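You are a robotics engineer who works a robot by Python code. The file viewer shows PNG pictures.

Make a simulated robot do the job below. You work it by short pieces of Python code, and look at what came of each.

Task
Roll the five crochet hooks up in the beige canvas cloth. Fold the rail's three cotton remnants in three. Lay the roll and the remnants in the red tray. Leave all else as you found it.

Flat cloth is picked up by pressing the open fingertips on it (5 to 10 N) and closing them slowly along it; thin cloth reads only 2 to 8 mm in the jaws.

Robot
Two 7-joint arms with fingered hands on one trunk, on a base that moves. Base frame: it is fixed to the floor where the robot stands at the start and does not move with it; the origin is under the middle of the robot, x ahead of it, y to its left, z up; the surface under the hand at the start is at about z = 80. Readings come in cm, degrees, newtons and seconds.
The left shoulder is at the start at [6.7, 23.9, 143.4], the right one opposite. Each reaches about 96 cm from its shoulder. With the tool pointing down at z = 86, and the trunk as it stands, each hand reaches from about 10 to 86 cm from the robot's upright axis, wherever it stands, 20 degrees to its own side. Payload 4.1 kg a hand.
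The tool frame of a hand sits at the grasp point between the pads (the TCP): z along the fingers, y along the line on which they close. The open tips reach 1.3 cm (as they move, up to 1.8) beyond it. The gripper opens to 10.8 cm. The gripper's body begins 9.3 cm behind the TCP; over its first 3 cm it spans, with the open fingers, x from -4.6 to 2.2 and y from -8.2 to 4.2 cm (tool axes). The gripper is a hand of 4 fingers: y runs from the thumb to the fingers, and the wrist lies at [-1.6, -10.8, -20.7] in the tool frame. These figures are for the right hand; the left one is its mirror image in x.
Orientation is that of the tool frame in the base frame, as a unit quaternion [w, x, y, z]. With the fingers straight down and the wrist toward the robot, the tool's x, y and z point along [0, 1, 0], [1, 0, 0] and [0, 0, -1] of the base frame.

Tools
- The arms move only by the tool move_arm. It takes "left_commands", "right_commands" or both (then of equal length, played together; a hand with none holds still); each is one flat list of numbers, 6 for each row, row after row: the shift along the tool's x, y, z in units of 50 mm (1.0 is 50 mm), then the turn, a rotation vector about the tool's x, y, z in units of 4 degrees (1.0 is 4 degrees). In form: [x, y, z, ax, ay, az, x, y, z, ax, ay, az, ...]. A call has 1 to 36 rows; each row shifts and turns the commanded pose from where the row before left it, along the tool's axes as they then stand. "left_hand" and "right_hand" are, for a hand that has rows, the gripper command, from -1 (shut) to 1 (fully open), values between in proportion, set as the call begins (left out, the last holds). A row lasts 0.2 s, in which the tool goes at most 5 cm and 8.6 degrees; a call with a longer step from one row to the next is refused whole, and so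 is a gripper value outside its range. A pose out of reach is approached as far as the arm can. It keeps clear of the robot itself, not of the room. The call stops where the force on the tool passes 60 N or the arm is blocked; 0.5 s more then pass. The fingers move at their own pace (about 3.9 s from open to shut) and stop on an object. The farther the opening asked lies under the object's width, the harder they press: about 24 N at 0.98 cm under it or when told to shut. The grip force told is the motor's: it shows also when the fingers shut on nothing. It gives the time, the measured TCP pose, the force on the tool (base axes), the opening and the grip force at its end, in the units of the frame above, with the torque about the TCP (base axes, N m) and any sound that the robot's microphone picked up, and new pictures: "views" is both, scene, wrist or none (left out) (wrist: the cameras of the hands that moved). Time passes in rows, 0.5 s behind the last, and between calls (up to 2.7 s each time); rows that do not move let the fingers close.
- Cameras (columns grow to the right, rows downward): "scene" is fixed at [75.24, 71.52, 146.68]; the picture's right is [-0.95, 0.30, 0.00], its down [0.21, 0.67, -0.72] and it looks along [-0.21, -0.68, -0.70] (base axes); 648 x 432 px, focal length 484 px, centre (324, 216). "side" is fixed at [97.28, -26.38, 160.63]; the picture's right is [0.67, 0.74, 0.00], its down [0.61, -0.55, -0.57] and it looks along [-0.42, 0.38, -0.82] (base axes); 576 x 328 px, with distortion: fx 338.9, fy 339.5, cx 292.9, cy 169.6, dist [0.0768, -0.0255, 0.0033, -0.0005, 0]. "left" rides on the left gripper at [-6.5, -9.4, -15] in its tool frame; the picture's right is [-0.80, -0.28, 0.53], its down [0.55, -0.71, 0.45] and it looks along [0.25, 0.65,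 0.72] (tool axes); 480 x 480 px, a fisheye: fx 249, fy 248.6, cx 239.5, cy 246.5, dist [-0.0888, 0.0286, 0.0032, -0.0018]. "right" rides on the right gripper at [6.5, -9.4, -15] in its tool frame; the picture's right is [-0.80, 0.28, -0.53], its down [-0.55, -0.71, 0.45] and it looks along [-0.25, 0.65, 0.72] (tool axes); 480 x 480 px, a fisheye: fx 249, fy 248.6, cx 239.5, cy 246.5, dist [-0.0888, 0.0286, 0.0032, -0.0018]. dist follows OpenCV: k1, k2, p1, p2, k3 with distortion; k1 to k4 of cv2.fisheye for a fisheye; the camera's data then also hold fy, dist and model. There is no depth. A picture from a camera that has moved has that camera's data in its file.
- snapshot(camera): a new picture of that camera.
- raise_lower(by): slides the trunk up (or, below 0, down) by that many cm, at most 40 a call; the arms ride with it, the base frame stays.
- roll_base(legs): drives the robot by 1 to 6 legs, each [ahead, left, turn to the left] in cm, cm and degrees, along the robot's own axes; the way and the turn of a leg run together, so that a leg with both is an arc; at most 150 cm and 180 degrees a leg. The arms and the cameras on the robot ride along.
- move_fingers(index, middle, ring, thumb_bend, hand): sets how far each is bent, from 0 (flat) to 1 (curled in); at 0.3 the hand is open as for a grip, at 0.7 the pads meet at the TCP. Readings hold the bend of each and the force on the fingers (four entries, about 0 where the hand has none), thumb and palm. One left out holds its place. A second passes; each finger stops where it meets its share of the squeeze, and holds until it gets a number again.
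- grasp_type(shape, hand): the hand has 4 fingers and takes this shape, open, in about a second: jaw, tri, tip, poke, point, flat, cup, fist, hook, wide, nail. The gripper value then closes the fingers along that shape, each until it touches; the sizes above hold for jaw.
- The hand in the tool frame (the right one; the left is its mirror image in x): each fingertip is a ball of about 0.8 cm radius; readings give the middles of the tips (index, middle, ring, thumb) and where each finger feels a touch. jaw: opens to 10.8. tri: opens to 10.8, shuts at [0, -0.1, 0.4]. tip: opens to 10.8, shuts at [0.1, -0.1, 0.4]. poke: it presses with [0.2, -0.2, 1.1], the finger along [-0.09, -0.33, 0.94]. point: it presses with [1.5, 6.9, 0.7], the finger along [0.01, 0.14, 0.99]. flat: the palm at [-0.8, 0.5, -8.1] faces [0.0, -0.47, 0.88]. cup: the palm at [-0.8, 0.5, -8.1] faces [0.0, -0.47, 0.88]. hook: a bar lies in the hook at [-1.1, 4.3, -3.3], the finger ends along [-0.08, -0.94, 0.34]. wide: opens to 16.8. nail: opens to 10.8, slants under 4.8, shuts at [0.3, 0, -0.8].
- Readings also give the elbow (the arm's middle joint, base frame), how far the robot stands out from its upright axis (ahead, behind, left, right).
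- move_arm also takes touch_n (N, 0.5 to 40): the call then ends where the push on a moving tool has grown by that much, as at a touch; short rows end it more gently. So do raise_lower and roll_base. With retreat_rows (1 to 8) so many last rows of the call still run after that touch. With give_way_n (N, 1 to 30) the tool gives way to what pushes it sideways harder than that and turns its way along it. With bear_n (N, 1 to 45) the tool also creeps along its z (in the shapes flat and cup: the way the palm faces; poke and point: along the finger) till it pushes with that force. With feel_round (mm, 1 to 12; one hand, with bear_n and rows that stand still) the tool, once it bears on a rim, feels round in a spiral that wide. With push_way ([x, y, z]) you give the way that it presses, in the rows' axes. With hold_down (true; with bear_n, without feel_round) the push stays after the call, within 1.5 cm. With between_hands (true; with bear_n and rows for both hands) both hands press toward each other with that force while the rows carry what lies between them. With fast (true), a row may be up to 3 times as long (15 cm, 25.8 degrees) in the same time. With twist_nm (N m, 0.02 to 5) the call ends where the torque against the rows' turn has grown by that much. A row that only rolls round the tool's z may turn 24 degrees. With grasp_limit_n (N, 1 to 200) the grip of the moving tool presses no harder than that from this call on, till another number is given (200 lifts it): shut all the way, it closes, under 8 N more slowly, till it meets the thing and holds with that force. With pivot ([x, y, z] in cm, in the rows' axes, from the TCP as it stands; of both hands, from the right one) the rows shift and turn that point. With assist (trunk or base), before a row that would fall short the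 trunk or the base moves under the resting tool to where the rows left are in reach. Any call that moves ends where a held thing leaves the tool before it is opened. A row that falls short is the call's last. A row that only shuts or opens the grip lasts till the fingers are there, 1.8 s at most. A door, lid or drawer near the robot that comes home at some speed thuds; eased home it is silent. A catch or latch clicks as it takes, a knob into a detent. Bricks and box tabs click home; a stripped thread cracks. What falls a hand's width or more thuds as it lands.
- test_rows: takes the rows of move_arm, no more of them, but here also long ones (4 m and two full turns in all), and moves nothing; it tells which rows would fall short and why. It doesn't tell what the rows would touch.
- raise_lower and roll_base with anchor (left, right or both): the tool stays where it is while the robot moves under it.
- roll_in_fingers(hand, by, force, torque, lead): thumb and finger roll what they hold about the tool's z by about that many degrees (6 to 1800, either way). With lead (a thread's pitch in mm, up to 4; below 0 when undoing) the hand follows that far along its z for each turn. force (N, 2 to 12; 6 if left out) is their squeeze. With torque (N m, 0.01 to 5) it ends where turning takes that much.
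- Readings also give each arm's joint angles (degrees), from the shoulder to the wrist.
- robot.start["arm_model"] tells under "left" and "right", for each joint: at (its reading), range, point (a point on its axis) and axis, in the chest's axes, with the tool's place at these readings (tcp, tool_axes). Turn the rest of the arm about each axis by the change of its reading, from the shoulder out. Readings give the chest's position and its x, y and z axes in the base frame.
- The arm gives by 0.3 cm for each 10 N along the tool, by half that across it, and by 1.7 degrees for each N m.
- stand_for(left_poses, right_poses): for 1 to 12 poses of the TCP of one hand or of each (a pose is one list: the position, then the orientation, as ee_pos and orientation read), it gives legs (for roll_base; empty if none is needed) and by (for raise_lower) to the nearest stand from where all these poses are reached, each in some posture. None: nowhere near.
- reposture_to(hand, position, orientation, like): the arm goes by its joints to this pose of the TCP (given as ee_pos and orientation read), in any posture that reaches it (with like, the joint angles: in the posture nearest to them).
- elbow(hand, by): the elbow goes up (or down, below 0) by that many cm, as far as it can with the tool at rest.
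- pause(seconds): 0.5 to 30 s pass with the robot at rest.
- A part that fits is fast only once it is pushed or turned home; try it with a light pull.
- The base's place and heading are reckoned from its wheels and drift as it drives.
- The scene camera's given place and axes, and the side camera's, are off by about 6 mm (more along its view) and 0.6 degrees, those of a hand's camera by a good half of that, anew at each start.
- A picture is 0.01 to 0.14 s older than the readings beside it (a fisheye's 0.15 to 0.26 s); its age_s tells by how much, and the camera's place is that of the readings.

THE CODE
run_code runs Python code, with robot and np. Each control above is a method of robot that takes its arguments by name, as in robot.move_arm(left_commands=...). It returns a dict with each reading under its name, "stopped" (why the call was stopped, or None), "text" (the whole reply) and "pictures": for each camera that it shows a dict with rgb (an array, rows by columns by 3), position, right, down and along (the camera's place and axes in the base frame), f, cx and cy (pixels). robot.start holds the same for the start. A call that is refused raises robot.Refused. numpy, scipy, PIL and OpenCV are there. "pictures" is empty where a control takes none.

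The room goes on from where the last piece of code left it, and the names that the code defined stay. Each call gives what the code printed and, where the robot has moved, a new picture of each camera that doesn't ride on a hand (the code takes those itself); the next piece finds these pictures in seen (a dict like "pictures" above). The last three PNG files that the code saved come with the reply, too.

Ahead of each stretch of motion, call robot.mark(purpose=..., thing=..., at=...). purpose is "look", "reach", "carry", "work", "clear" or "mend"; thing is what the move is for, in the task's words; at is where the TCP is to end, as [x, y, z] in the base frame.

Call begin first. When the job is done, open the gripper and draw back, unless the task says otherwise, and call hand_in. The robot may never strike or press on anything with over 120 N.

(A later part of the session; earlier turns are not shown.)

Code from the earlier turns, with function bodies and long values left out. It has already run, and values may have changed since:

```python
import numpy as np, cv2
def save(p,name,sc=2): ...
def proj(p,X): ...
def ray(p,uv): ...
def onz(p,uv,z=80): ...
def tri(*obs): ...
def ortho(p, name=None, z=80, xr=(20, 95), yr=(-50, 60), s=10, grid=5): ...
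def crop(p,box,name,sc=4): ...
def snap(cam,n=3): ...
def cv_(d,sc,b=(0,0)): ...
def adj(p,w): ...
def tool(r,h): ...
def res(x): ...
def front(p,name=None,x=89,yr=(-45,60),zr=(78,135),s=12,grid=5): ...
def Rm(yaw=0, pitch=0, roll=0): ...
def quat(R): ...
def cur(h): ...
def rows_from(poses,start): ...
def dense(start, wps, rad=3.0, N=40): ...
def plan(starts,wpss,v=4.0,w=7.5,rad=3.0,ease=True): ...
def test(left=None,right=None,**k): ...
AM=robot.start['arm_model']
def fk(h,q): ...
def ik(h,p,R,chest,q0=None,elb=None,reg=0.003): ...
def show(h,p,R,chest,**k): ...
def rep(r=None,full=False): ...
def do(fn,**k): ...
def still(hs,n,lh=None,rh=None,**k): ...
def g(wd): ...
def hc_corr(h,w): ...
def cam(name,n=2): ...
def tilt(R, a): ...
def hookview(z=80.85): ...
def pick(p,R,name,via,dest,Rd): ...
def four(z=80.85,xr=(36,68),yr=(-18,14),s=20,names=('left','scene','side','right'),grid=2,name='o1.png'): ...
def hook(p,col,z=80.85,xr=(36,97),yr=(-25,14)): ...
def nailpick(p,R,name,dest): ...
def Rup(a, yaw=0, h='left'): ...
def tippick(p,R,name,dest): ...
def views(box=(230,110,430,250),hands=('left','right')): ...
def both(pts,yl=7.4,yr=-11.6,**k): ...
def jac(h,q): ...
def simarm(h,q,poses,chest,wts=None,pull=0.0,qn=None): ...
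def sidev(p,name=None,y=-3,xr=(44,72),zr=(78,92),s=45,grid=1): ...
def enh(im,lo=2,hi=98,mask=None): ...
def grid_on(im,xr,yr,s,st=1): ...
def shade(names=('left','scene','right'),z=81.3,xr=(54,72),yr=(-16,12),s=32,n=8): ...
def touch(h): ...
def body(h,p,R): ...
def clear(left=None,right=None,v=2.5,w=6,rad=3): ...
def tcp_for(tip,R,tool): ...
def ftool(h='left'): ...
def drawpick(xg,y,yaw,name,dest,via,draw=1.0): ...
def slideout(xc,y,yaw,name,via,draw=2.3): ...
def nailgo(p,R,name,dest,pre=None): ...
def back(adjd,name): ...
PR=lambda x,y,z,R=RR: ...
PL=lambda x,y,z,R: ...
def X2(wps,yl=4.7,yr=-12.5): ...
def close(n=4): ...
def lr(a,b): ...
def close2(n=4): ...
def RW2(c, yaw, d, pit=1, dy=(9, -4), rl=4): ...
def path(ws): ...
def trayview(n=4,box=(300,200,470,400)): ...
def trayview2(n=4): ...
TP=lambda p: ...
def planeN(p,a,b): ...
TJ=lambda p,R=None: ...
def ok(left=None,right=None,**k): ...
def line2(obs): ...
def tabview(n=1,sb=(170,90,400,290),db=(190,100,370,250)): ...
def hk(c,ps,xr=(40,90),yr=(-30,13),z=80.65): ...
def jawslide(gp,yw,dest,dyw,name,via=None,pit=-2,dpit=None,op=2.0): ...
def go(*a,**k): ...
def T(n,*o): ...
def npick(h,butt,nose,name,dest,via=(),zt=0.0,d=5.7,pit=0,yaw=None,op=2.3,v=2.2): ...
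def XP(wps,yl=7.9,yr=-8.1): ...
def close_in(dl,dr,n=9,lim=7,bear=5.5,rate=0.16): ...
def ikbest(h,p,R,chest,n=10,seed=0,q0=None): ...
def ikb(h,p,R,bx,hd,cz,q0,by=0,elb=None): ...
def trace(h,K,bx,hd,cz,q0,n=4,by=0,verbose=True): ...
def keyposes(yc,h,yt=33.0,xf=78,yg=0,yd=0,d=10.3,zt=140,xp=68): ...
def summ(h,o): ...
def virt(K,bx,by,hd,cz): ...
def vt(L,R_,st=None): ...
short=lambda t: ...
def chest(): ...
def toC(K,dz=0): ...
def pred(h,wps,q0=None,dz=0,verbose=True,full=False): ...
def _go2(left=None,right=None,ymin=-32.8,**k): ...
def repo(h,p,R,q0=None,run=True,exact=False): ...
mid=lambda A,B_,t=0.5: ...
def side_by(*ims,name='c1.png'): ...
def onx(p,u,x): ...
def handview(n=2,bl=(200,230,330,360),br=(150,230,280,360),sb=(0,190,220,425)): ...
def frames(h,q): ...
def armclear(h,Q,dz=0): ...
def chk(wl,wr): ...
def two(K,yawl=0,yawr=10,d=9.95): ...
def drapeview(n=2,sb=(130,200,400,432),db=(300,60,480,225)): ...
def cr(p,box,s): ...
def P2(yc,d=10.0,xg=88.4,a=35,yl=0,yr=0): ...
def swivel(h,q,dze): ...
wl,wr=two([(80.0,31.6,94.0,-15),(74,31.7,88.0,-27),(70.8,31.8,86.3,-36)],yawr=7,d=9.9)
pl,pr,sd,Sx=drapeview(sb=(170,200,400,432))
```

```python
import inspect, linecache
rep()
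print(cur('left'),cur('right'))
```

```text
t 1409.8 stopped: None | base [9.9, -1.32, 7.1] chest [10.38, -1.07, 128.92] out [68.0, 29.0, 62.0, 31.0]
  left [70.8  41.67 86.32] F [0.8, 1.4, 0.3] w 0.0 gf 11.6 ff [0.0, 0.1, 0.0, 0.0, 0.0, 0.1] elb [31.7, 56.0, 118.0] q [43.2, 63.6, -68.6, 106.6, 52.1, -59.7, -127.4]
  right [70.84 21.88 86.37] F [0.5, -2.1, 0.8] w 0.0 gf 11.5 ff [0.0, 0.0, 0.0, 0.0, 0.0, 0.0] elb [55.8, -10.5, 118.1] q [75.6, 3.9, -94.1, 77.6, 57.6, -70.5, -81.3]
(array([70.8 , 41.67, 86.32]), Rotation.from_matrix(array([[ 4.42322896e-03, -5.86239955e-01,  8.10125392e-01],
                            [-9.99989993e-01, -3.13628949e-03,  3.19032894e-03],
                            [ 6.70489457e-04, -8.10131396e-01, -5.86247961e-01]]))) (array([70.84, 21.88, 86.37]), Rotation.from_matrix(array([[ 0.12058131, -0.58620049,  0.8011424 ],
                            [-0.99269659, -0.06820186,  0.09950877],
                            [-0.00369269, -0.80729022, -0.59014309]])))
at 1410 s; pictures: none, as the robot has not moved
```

```python
pl,pr,sd,Sx=tabview()
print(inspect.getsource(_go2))
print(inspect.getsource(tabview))
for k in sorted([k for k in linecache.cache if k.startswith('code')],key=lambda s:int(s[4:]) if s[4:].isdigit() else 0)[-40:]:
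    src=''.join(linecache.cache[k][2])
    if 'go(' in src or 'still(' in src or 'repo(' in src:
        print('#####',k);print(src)
```

```text
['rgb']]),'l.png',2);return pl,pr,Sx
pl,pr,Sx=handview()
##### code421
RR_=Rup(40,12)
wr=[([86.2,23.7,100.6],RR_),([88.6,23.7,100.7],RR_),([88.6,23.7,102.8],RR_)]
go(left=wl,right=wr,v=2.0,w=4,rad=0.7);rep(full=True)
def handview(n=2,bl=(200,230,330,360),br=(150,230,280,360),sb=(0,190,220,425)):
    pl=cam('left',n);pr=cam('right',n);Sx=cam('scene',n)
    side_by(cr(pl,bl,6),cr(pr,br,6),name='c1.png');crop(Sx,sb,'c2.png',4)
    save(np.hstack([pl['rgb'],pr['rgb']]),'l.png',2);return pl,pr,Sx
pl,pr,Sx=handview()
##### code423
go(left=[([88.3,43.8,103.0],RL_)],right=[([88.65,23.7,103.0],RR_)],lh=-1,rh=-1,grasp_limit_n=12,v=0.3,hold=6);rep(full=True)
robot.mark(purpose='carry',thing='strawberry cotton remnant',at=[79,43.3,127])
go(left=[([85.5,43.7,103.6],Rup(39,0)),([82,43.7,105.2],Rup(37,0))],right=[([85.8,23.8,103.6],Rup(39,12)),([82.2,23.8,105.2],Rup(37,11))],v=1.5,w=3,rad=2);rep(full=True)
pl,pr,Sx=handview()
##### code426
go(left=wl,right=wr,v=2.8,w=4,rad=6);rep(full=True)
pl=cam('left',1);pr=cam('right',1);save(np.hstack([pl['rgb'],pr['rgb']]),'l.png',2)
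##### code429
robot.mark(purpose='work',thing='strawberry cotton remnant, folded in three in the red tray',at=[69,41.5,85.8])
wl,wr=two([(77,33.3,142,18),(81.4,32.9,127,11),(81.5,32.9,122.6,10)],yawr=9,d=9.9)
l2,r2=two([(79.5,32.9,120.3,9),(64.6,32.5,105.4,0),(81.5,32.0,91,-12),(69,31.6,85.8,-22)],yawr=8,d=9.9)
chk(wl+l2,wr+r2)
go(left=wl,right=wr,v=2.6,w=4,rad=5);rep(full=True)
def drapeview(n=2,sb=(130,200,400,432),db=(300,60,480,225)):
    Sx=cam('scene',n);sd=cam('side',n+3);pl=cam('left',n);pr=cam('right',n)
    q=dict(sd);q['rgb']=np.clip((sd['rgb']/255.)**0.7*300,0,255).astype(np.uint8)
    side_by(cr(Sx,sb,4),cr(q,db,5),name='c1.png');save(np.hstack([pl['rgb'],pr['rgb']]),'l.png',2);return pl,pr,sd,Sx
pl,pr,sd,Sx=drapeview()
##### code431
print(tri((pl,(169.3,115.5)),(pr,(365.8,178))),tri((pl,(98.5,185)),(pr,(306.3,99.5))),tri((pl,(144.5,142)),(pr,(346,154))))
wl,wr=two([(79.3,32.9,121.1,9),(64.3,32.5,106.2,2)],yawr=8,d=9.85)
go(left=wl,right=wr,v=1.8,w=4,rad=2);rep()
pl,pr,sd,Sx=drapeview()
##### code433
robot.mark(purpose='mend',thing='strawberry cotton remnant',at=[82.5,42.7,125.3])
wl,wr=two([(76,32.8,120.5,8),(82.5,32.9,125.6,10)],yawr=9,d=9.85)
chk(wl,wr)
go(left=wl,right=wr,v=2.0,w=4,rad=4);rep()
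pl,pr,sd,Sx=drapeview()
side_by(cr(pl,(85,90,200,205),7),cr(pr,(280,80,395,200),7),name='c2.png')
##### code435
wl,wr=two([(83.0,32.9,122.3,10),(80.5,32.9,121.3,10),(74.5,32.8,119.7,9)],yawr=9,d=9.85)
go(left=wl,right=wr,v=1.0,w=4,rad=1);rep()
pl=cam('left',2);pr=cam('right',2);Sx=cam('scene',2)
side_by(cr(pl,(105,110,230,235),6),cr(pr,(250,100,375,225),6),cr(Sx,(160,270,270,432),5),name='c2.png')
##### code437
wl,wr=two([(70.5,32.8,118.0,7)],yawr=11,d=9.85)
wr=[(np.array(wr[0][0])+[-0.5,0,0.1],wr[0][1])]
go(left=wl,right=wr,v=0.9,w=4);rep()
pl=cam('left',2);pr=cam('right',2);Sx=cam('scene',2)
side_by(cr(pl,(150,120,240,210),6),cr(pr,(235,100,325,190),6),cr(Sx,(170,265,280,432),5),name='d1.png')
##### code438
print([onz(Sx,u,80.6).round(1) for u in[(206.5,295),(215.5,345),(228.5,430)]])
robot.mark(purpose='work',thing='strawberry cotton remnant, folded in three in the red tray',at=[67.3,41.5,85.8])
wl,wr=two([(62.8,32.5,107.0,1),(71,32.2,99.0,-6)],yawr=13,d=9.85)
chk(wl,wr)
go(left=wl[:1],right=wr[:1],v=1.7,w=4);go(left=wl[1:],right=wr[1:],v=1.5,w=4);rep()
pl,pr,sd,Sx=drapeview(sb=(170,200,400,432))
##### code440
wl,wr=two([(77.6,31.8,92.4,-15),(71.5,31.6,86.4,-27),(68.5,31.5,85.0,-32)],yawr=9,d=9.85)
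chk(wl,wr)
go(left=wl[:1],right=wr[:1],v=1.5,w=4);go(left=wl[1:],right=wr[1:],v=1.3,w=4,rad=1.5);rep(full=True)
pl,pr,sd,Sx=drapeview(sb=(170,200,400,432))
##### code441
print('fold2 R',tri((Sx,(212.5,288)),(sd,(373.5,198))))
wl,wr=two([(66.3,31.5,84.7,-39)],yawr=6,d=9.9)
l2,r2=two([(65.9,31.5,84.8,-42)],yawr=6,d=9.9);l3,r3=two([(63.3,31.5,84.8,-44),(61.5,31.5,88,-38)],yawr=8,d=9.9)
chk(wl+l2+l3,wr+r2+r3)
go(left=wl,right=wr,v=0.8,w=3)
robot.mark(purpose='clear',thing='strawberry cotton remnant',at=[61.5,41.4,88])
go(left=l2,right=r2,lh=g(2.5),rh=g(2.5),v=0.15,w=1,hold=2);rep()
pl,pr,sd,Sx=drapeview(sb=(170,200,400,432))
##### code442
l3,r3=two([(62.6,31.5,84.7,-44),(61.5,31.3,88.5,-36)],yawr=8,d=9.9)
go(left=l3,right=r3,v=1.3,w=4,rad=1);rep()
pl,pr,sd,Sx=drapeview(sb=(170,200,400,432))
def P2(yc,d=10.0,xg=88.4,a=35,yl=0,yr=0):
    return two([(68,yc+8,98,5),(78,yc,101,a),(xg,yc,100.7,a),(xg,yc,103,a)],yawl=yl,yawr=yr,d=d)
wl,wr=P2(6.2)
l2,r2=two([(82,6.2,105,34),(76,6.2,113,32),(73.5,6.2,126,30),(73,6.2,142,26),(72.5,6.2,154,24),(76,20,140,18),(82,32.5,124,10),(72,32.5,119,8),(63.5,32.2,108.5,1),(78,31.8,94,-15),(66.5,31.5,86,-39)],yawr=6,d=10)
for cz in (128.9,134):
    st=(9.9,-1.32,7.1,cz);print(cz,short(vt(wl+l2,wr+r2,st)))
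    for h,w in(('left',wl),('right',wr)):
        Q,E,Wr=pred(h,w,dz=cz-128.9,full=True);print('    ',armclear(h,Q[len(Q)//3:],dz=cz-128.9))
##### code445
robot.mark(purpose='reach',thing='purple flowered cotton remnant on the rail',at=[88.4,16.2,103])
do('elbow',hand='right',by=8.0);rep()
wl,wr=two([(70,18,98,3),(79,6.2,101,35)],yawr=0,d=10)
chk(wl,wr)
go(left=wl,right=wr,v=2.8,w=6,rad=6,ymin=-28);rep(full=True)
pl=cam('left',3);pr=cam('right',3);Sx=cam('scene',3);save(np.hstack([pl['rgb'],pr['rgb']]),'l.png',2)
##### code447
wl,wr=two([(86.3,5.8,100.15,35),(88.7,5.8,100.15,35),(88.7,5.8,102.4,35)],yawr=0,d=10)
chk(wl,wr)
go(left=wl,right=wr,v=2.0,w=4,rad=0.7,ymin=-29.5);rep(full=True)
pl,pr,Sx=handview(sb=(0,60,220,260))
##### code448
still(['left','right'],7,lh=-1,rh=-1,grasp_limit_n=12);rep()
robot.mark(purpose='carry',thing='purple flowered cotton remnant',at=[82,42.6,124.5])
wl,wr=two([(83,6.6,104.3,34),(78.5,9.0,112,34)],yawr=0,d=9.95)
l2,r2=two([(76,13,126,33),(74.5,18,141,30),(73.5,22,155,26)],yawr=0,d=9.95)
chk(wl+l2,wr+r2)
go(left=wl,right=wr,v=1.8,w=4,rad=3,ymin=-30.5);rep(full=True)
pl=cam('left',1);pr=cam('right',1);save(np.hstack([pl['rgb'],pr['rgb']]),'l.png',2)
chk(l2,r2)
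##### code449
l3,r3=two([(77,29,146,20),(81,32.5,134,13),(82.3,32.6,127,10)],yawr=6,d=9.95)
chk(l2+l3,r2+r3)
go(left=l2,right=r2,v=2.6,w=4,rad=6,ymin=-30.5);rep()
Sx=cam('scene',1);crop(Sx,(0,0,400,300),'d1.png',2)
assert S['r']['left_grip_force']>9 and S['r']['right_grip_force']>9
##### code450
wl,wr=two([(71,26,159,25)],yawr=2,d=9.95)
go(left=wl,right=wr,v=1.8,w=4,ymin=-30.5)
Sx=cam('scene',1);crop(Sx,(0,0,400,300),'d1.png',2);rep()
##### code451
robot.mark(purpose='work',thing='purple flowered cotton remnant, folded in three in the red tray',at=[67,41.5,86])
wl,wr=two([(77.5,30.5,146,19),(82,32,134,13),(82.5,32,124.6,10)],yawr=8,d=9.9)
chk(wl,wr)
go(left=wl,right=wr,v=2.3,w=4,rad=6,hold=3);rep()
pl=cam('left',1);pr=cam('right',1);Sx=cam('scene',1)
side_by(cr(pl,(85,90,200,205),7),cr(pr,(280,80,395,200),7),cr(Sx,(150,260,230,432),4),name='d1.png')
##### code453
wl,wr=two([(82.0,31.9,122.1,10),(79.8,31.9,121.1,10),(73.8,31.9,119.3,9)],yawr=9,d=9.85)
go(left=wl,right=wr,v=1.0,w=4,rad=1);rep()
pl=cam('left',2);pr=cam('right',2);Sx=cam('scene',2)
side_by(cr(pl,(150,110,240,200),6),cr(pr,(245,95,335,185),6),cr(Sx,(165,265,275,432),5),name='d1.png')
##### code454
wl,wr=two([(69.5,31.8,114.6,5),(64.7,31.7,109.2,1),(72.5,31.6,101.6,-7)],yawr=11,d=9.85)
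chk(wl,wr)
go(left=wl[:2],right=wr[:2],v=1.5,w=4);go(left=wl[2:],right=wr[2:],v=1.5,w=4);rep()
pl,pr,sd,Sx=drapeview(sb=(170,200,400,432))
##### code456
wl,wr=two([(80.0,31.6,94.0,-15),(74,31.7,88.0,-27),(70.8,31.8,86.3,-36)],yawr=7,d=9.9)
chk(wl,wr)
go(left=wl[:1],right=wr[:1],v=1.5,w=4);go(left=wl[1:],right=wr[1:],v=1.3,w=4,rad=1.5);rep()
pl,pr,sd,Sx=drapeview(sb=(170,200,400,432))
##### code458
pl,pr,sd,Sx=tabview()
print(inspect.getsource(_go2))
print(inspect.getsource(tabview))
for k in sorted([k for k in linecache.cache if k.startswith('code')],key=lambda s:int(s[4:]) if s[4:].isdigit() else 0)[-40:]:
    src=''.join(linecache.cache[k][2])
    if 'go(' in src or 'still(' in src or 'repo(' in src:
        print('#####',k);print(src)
at 1410 s; pictures: l.png, c2.png, c1.png
```

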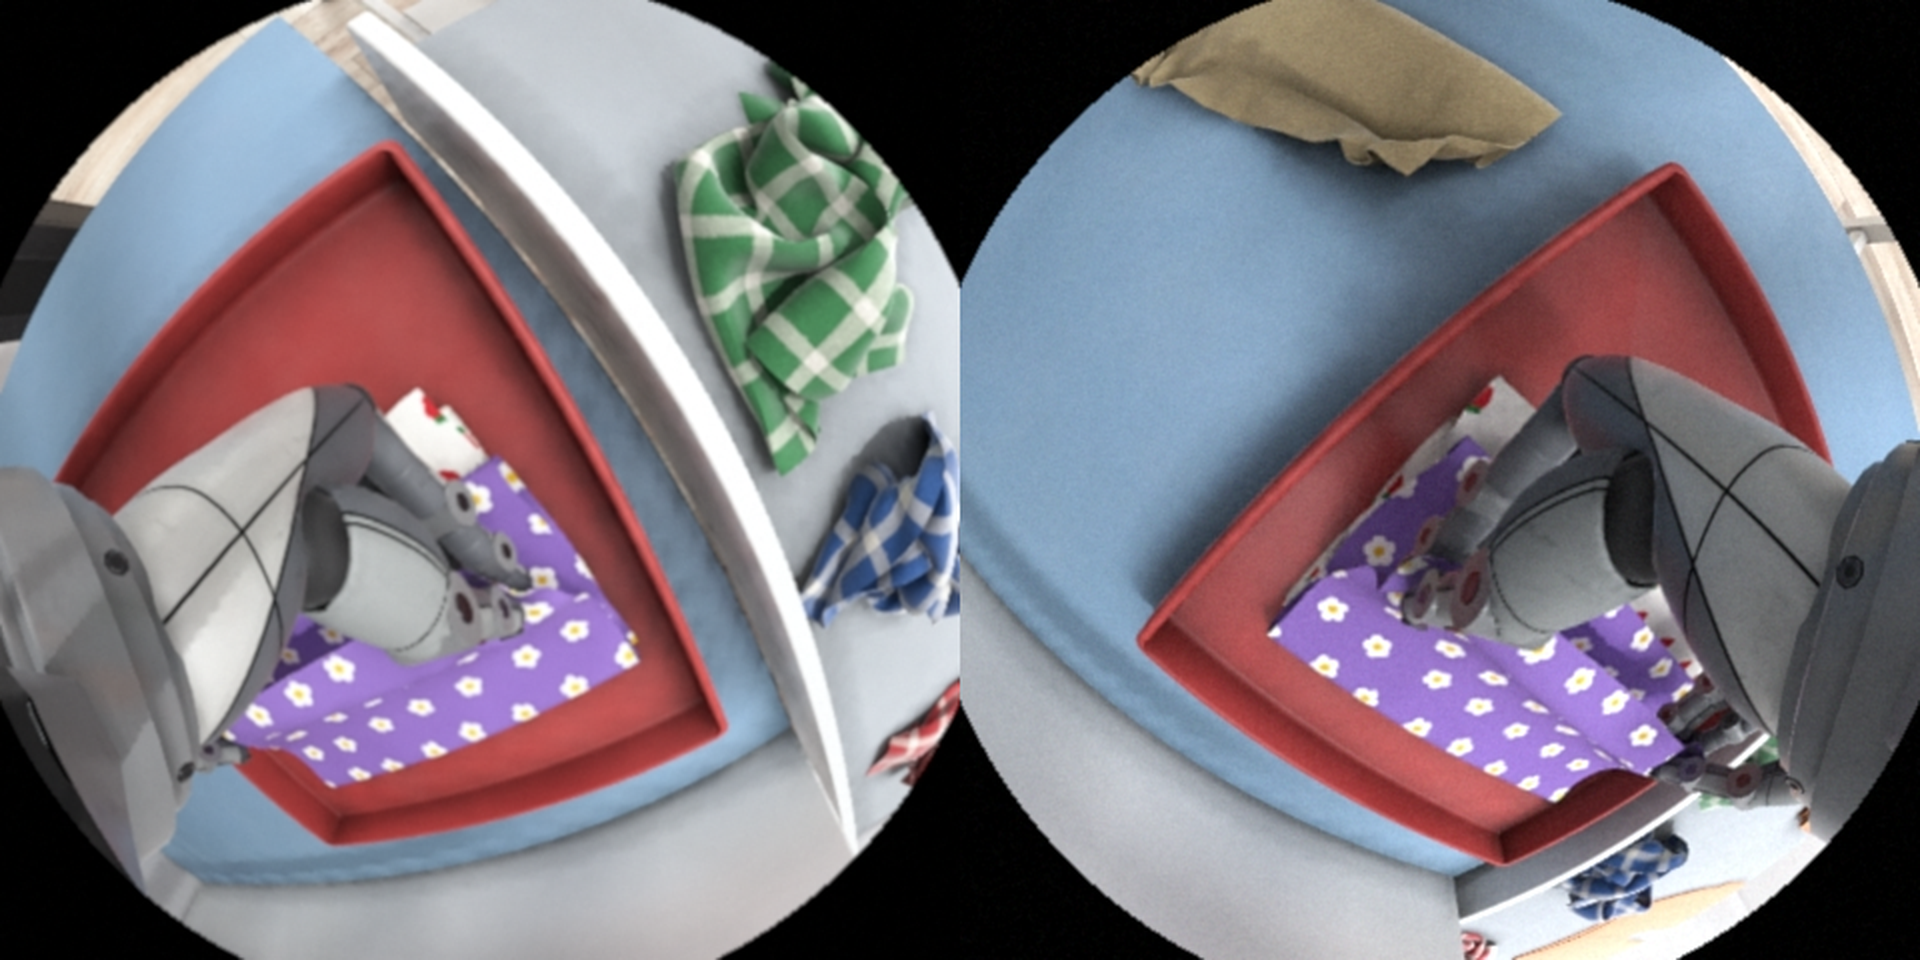

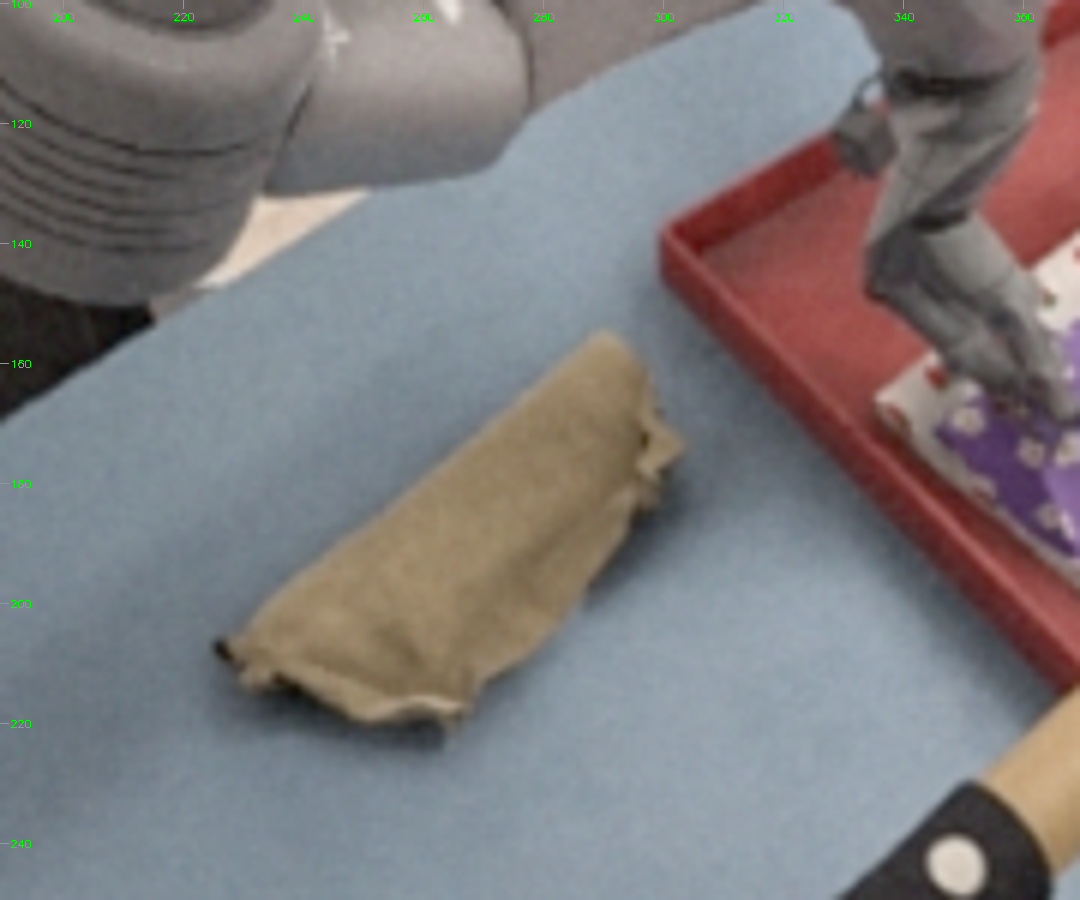

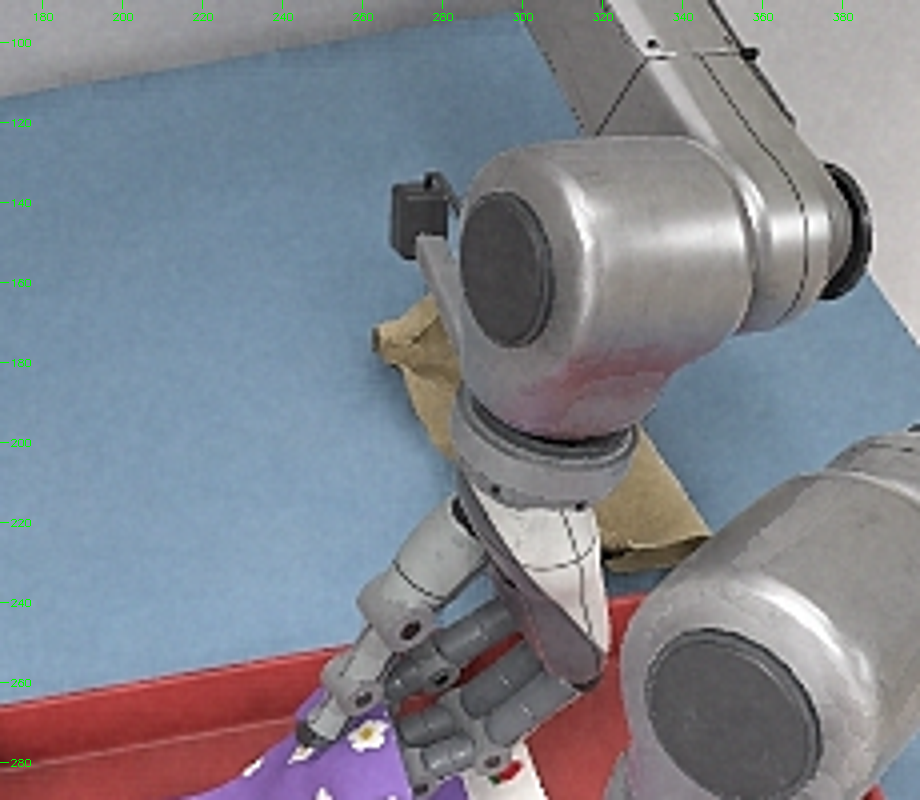

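```python
wl,wr=two([(69.3,31.8,86.1,-40)],yawr=6,d=9.9)
l2,r2=two([(68.9,31.8,86.15,-42)],yawr=6,d=9.9)
l3,r3=two([(65.6,31.8,86.0,-44),(64.0,31.6,90.0,-36)],yawr=8,d=9.9)
chk(wl+l2+l3,wr+r2+r3)
go(left=wl,right=wr,v=0.8,w=3)
robot.mark(purpose='clear',thing='purple flowered cotton remnant',at=[64,41.5,90])
go(left=l2,right=r2,lh=g(2.5),rh=g(2.5),v=0.15,w=1,hold=2);rep()
go(left=l3,right=r3,v=1.3,w=4,rad=1);rep()
pl,pr,sd,Sx=drapeview(sb=(170,200,400,432))
```

```text
left q [  40.   73.  -68.  121.   50.  -62. -121.] qmin [  40.   64.  -70.  107.   50.  -65. -130.] qmax [  45.   73.  -68.  121.   59.  -61. -121.] elbow [ 27.2  59.2 121.2] y 56.3 59.2 zmin 118.1 wrist y 39.9 40.1 zmin 107.5
   arm clearance (np.float64(16.2), 'divider', array([ 60.,  40., 108.]))
right q [ 78.   6. -93.  93.  56. -78. -72.] qmin [ 75.   3. -93.  77.  56. -78. -84.] qmax [ 78.   6. -92.  93.  64. -71. -72.] elbow [ 56.9 -11.1 119.7] y -11.1 -9.9 zmin 118.0 wrist y 21.9 22.6 zmin 107.6
   arm clearance (np.float64(17.5), 'tray', array([ 54.,  21., 106.]))
every row is in reach
t 1412.4 stopped: None | base [9.9, -1.32, 7.1] chest [10.37, -1.06, 128.88] out [67.0, 29.0, 62.0, 31.0]
  left [68.91 41.77 86.16] F [1.6, 1.4, 1.9] w 2.53 gf 0.2 ff [0.0, 0.0, 0.1, 0.1, 0.0, 0.0] elb [32.0, 56.1, 118.7] q [44.4, 64.1, -68.2, 107.5, 58.6, -64.8, -129.9]
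  right [68.95 21.94 86.08] F [2.7, -1.9, -0.8] w 2.49 gf 0.0 ff [0.1, 0.0, 0.1, 0.0, 0.1, 0.0] elb [55.7, -10.3, 118.1] q [75.5, 3.5, -91.4, 77.4, 63.7, -72.2, -83.6]
t 1414.3 stopped: None | base [9.9, -1.32, 7.1] chest [10.31, -1.07, 128.88] out [62.0, 29.0, 65.0, 31.0]
  left [64.01 41.48 90.05] F [0.3, 0.6, -0.3] w 2.53 gf 0.0 ff [0.1, 0.0, 0.0, 0.0, 0.1, 0.1] elb [26.8, 58.9, 121.1] q [38.8, 72.8, -66.1, 121.8, 50.2, -62.2, -121.9]
  right [63.97 21.68 90.07] F [2.1, 0.1, -1.2] w 2.49 gf 0.0 ff [0.0, 0.0, 0.1, 0.0, 0.1, 0.1] elb [56.7, -11.5, 119.6] q [77.4, 6.1, -92.9, 93.1, 56.2, -78.5, -71.5]
at 1414 s; pictures: scene, side, t.png, c1.png, l.png
```

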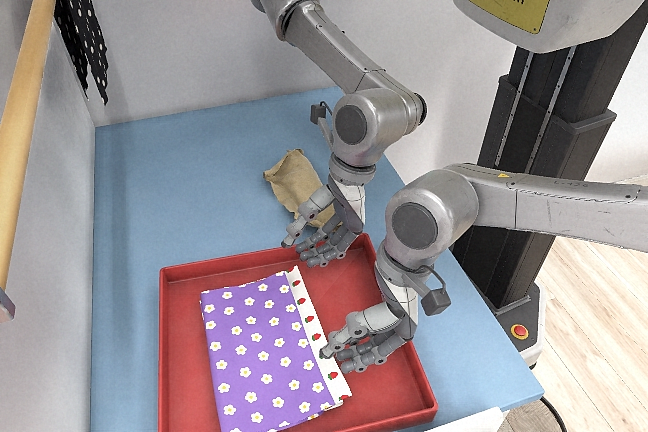

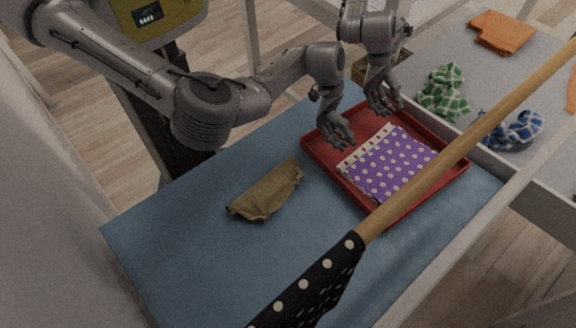

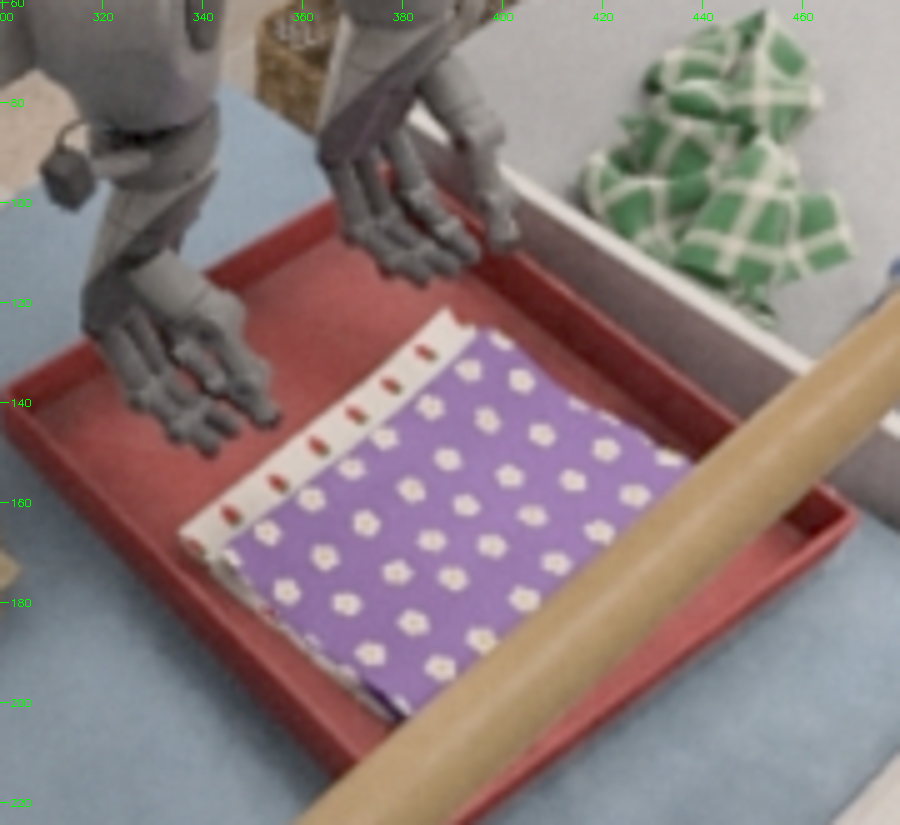

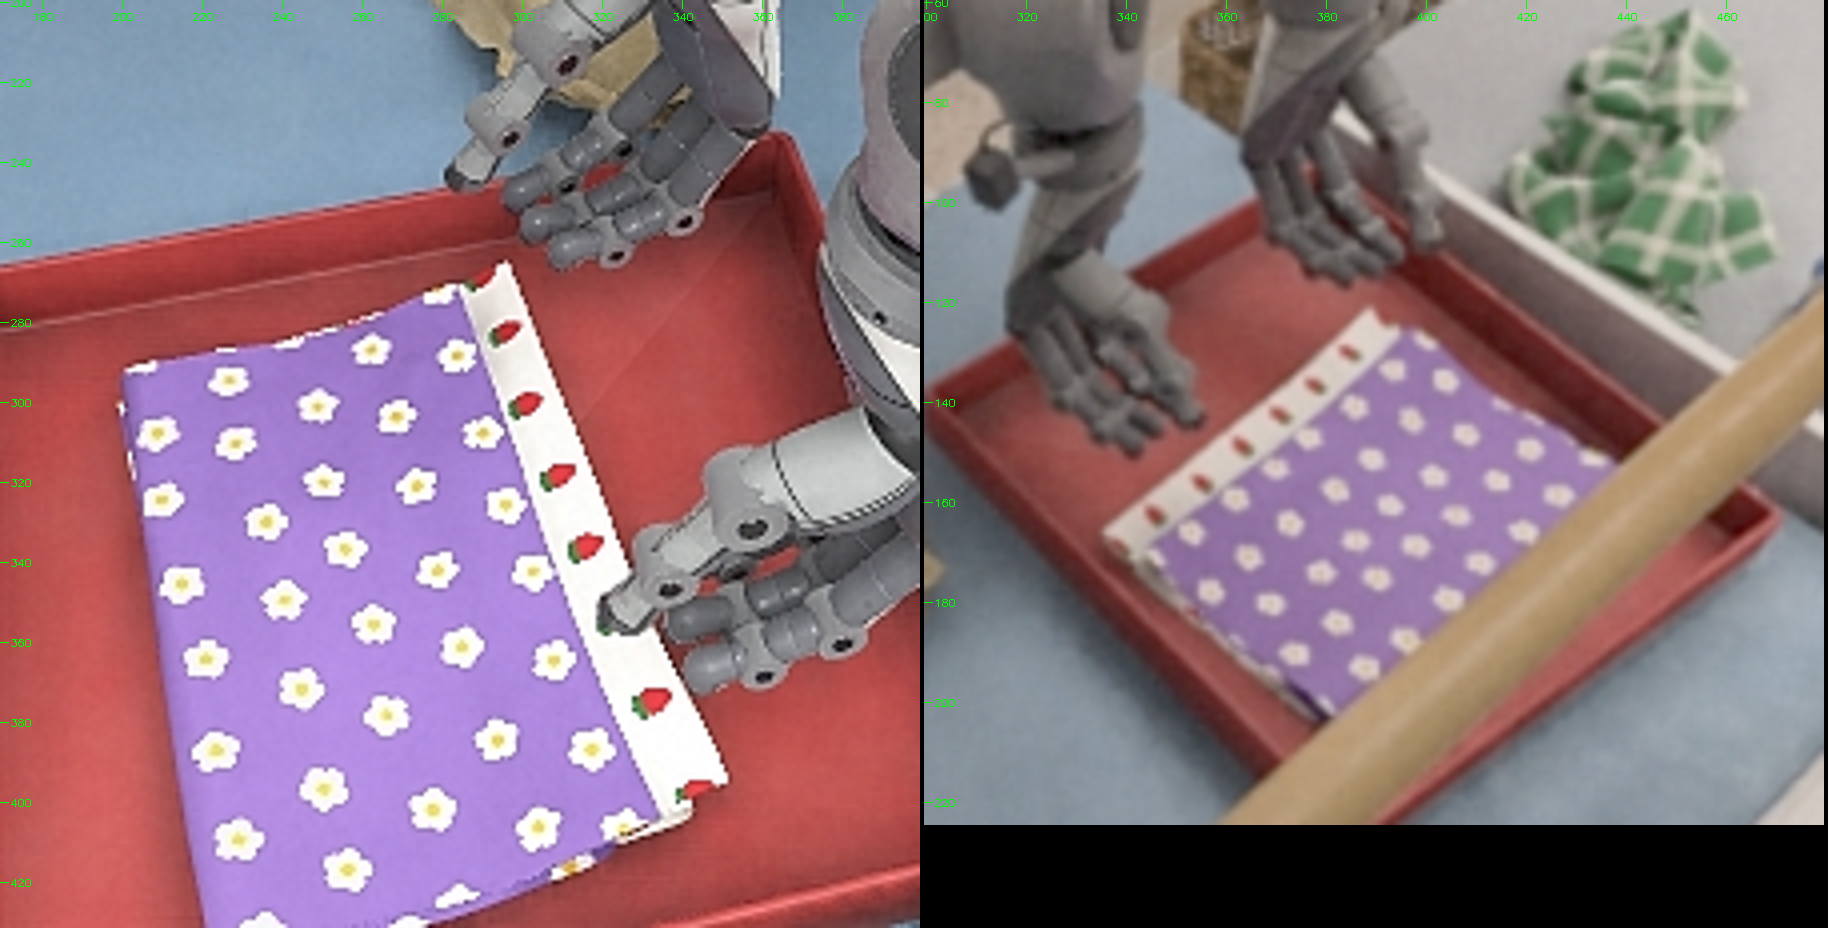

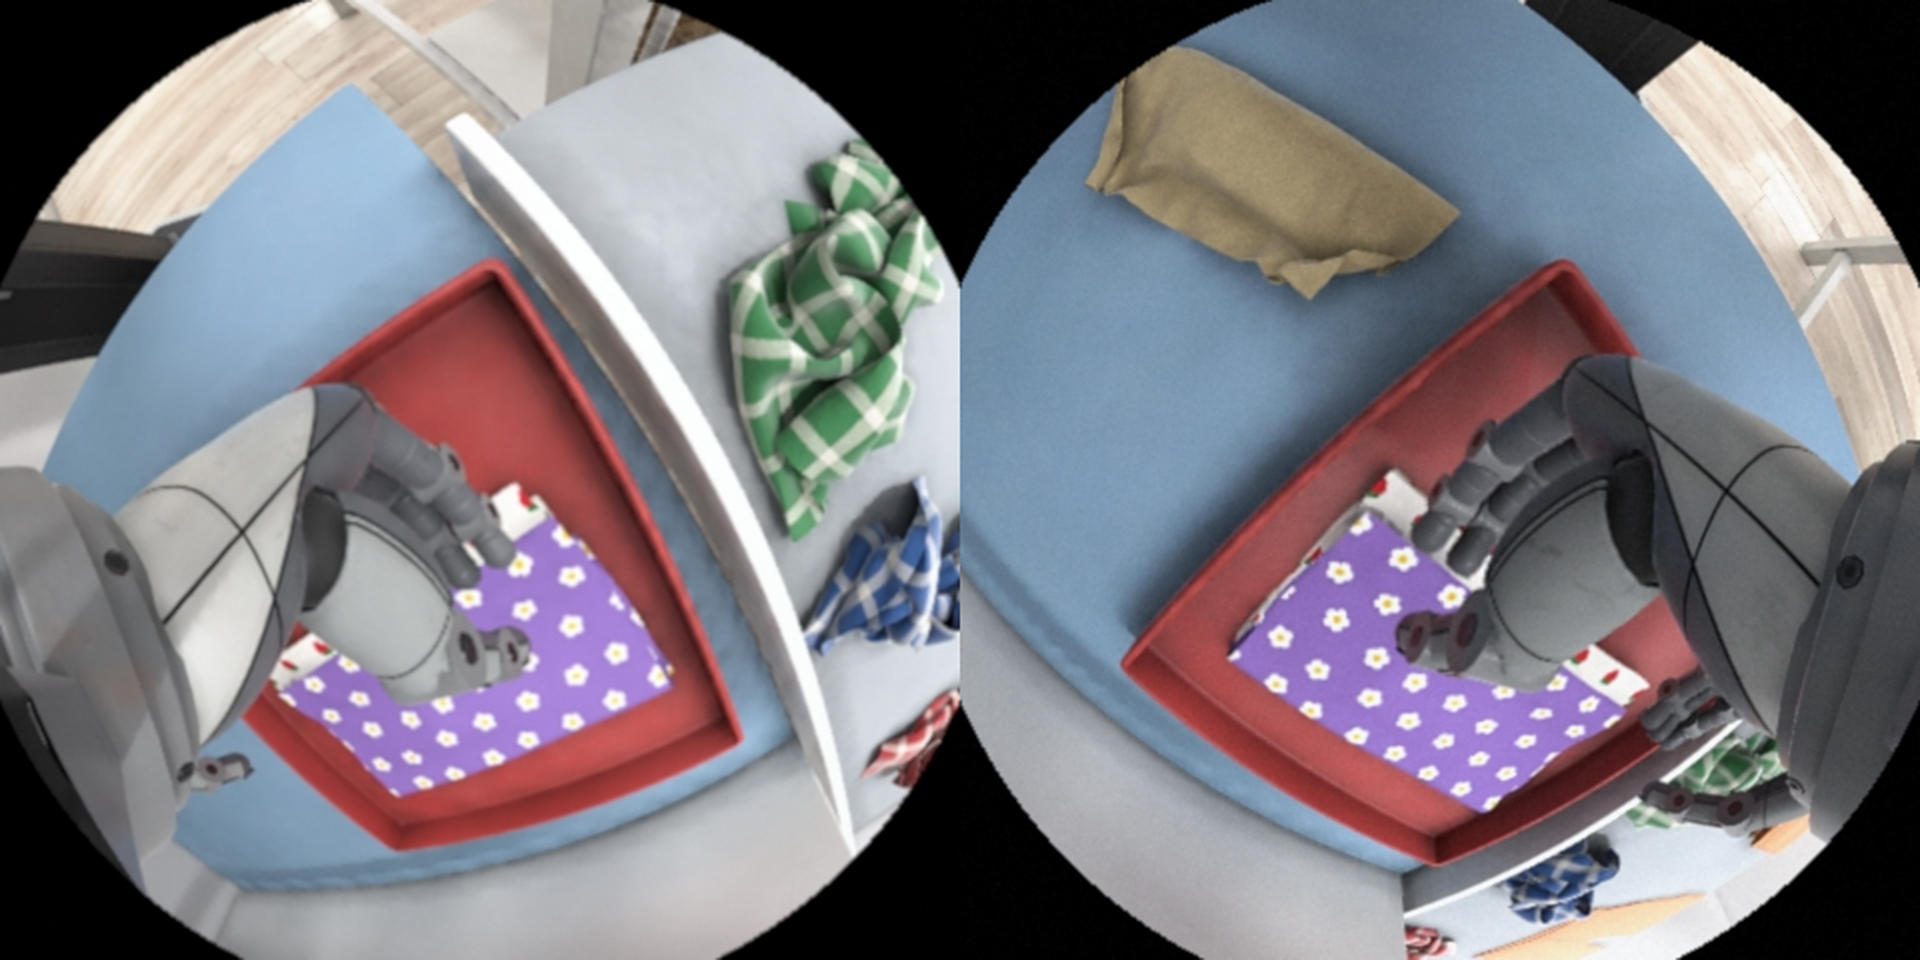

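```python
rg=np.array(AM['right']['range']);print(rg.T)
rng=np.random.default_rng(0)
c,Z=chest()
def sols(h,p,R,dz=0,n=60):
    (pc_,Rc),=toC([(p,R)],dz);rg=np.array(AM[h]['range']);out=[]
    for i in range(n):
        q0=rg[:,0]+(rg[:,1]-rg[:,0])*rng.random(7)
        q,e,pts=ik(h,pc_,Rc,np.zeros(3),q0=q0,reg=0.0005)
        if e<0.15:
            P=Z.apply(pts)+c+[0,0,dz];out.append((q,P[3],P[5],np.minimum(q-rg[:,0],rg[:,1]-q).min()))
    return out
for dz in(0,6):
  for yaw in(0,-15):
    o=[s for s in sols('right',[88.8,-32.1,100.7],Rup(35,yaw),dz,60) if s[1][1]>-32]
    o.sort(key=lambda s:s[1][2])
    print('dz',dz,'yaw',yaw)
    for s in o[::max(1,len(o)//12)]: print('   ',s[0].round(0),'elb',s[1].round(1),'wr',s[2].round(1),'mg %.0f'%s[3])
```

```text
[[ -66.  -23. -147.    2. -164. -115. -172.]
 [ 170.  147.  147.  144.  164.  115.  172.]]
dz 0 yaw 0
    [ 15.  -0.  15.  92.   7. -18. 170.] elb [ 33.1 -22.4  92.8] wr [ 65.6 -30.5  97.7] mg 2
    [ 15.  -0.  15.  92.   7. -18. 170.] elb [ 33.1 -22.4  92.8] wr [ 65.6 -30.5  97.7] mg 2
    [ 15.  -0.  15.  92.   7. -18. 170.] elb [ 33.1 -22.4  92.8] wr [ 65.6 -30.5  97.7] mg 2
    [ 15.  -0.  15.  92.   7. -18. 170.] elb [ 33.1 -22.4  92.8] wr [ 65.6 -30.5  97.7] mg 2
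    [  13.    8.   20.   79. -119.   12.  -57.] elb [ 32.8 -28.3  92.9] wr [ 65.6 -30.5  97.7] mg 31
    [  12.   13.   16.   81. -130.   10.  -40.] elb [ 32.6 -31.2  93.3] wr [ 65.6 -30.5  97.7] mg 34
    [  19.   -5.   37.   79. -113.   22.  -81.] elb [ 34.5 -19.7  93.5] wr [ 65.6 -30.5  97.7] mg 18
    [  21.   -7.   41.   79. -113.   25.  -84.] elb [ 35.  -18.2  93.9] wr [ 65.6 -30.5  97.7] mg 16
    [ 38. -21.  62.  98.  36. -44. 108.] elb [ 40.3  -7.7 100. ] wr [ 65.6 -30.5  97.7] mg 2
    [  43.  -21.   83.   81. -124.   47. -106.] elb [ 41.8  -7.5 101.2] wr [ 65.6 -30.5  97.7] mg 2
    [  44.  -21.   84.   81. -124.   47. -107.] elb [ 41.9  -7.4 101.3] wr [ 65.6 -30.5  97.7] mg 2
    [  59.  -21.  109.   82. -132.   58. -118.] elb [ 46.5  -4.9 107.2] wr [ 65.6 -30.5  97.7] mg 2
    [ 64. -21. 102.  98.  34. -62.  83.] elb [ 48.1  -3.9 110. ] wr [ 65.6 -30.5  97.7] mg 2
    [ 69. -19. 109.  98.  33. -65.  79.] elb [ 49.6  -4.  112. ] wr [ 65.6 -30.5  97.7] mg 4
    [  79.  -11.  145.   84. -146.   72. -136.] elb [ 53.5  -5.9 116.9] wr [ 65.6 -30.5  97.7] mg 2
    [ 84.  -6. 137.  95.  24. -76.  59.] elb [ 55.8  -7.7 121. ] wr [ 65.6 -30.5  97.7] mg 10
    [ 84.  -6. 138.  95.  23. -77.  58.] elb [ 56.   -7.9 121.3] wr [ 65.6 -30.5  97.7] mg 9
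    [ 87.  -1. 145.  94.  19. -79.  52.] elb [ 57.5 -10.2 123.7] wr [ 65.6 -30.5  97.7] mg 2
dz 0 yaw -15
    [ 15.   4.  20.  92. 162.  20.  17.] elb [ 33.2 -25.5  92.8] wr [ 66.8 -24.5  97.7] mg 2
    [ 14.  10.  12.  94. 153.  26.  33.] elb [ 33.4 -29.1  93.2] wr [ 66.8 -24.5  97.7] mg 11
    [ 14.  15.   7.  95. 148.  30.  43.] elb [ 33.7 -31.8  93.9] wr [ 66.8 -24.5  97.7] mg 16
    [  21.  -11.   39.   80. -134.    7.  -66.] elb [ 34.8 -16.   94.2] wr [ 66.8 -24.5  97.7] mg 12
    [  23.  -13.   41.   78. -118.    7.  -85.] elb [ 35.4 -14.1  95. ] wr [ 66.8 -24.5  97.7] mg 10
    [  25.  -16.   32.   82.  -34.   -8. -170.] elb [ 36.  -11.8  95.9] wr [ 66.8 -24.5  97.7] mg 2
    [ 31. -21.  42.  89.  -0. -14. 148.] elb [37.3 -8.2 98.1] wr [ 66.8 -24.5  97.7] mg 2
    [ 31. -21.  42.  89.  -0. -14. 148.] elb [37.3 -8.2 98.1] wr [ 66.8 -24.5  97.7] mg 2
    [ 31. -21.  42.  89.  -0. -14. 148.] elb [37.3 -8.2 98.1] wr [ 66.8 -24.5  97.7] mg 2
    [ 31. -21.  42.  89.  -0. -14. 148.] elb [37.3 -8.2 98.1] wr [ 66.8 -24.5  97.7] mg 2
    [  76.  -21.  131.   79. -122.   48. -142.] elb [ 49.5  -1.7 114.5] wr [ 66.8 -24.5  97.7] mg 2
    [ 78. -21. 122.  97.  39. -51.  65.] elb [ 50.2  -1.3 116.4] wr [ 66.8 -24.5  97.7] mg 2
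dz 6 yaw 0
    [  14.    3.   10.   78.   -9.   -4. -170.] elb [ 32.5 -24.4  98.5] wr [ 65.6 -30.5  97.7] mg 2
    [ 14.   1.  13.  82.   9.  -8. 170.] elb [ 32.5 -23.3  98.5] wr [ 65.6 -30.5  97.7] mg 2
    [  14.    3.   12.   73.  -38.    2. -141.] elb [ 32.7 -24.8  98.6] wr [ 65.6 -30.5  97.7] mg 26
    [  15.    2.   15.   71.  -53.    5. -128.] elb [ 32.9 -24.2  98.7] wr [ 65.6 -30.5  97.7] mg 25
    [  19.   -5.   33.   69.  -83.   17. -111.] elb [ 34.3 -19.7  99.4] wr [ 65.6 -30.5  97.7] mg 18
    [  21.   -8.   39.   69.  -88.   21. -111.] elb [ 34.9 -18.1  99.9] wr [ 65.6 -30.5  97.7] mg 15
    [  22.   -9.   43.   69.  -91.   23. -111.] elb [ 35.3 -17.2 100.2] wr [ 65.6 -30.5  97.7] mg 14
    [ 25. -14.  44.  90.  45. -30. 111.] elb [ 36.2 -13.5 101.5] wr [ 65.6 -30.5  97.7] mg 9
    [  26.  -13.   54.   69.  -99.   30. -112.] elb [ 36.8 -14.5 101.5] wr [ 65.6 -30.5  97.7] mg 10
    [  45.  -19.   92.   71. -117.   48. -121.] elb [ 42.9  -8.3 107.6] wr [ 65.6 -30.5  97.7] mg 4
    [  53.  -19.  105.   71. -123.   54. -125.] elb [ 45.3  -7.3 110.2] wr [ 65.6 -30.5  97.7] mg 4
    [ 80.  -1. 145.  86.  24. -78.  49.] elb [ 56.8 -11.9 124.8] wr [ 65.6 -30.5  97.7] mg 2
    [ 80.  -1. 145.  86.  24. -78.  49.] elb [ 56.8 -11.9 124.8] wr [ 65.6 -30.5  97.7] mg 2
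dz 6 yaw -15
    [ 15.   2.  22.  84. 155.  11.  22.] elb [ 32.8 -24.2  98.6] wr [ 66.8 -24.5  97.7] mg 9
    [ 15.   1.  25.  83. 162.   9.  13.] elb [ 32.9 -23.4  98.7] wr [ 66.8 -24.5  97.7] mg 2
    [ 15.   1.  25.  83. 162.   9.  13.] elb [ 32.9 -23.4  98.7] wr [ 66.8 -24.5  97.7] mg 2
    [  16.   -2.   29.   75. -162.    0.  -26.] elb [ 33.3 -22.   98.9] wr [ 66.8 -24.5  97.7] mg 2
    [  16.   -2.   28.   73. -154.   -1.  -34.] elb [ 33.4 -22.   98.9] wr [ 66.8 -24.5  97.7] mg 10
    [ 15.   9.   4.  67. -98. -20. -71.] elb [ 33.9 -28.2  99.3] wr [ 66.8 -24.5  97.7] mg 32
    [ 27. -17.  38.  76. -16.  -1. 170.] elb [ 36.4 -11.1 102.4] wr [ 66.8 -24.5  97.7] mg 2
    [ 27. -17.  38.  76. -16.  -1. 170.] elb [ 36.4 -11.1 102.4] wr [ 66.8 -24.5  97.7] mg 2
    [ 27. -17.  38.  76. -16.  -1. 170.] elb [ 36.4 -11.1 102.4] wr [ 66.8 -24.5  97.7] mg 2
    [  28.  -17.   41.   72.  -38.    4. -170.] elb [ 36.7 -11.  102.6] wr [ 66.8 -24.5  97.7] mg 2
    [ 32. -21.  50.  86.  31. -13. 115.] elb [ 37.5  -8.4 104.1] wr [ 66.8 -24.5  97.7] mg 2
    [ 32. -21.  50.  86.  31. -13. 115.] elb [ 37.5  -8.4 104.1] wr [ 66.8 -24.5  97.7] mg 2
    [  35.  -21.   61.   68.  -74.   16. -145.] elb [ 38.8  -8.3 104.9] wr [ 66.8 -24.5  97.7] mg 2
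    [ 81.  -8. 145.  87.  40. -64.  44.] elb [ 55.   -7.4 124.8] wr [ 66.8 -24.5  97.7] mg 2
at 1414 s; pictures: none, as the robot has not moved
```

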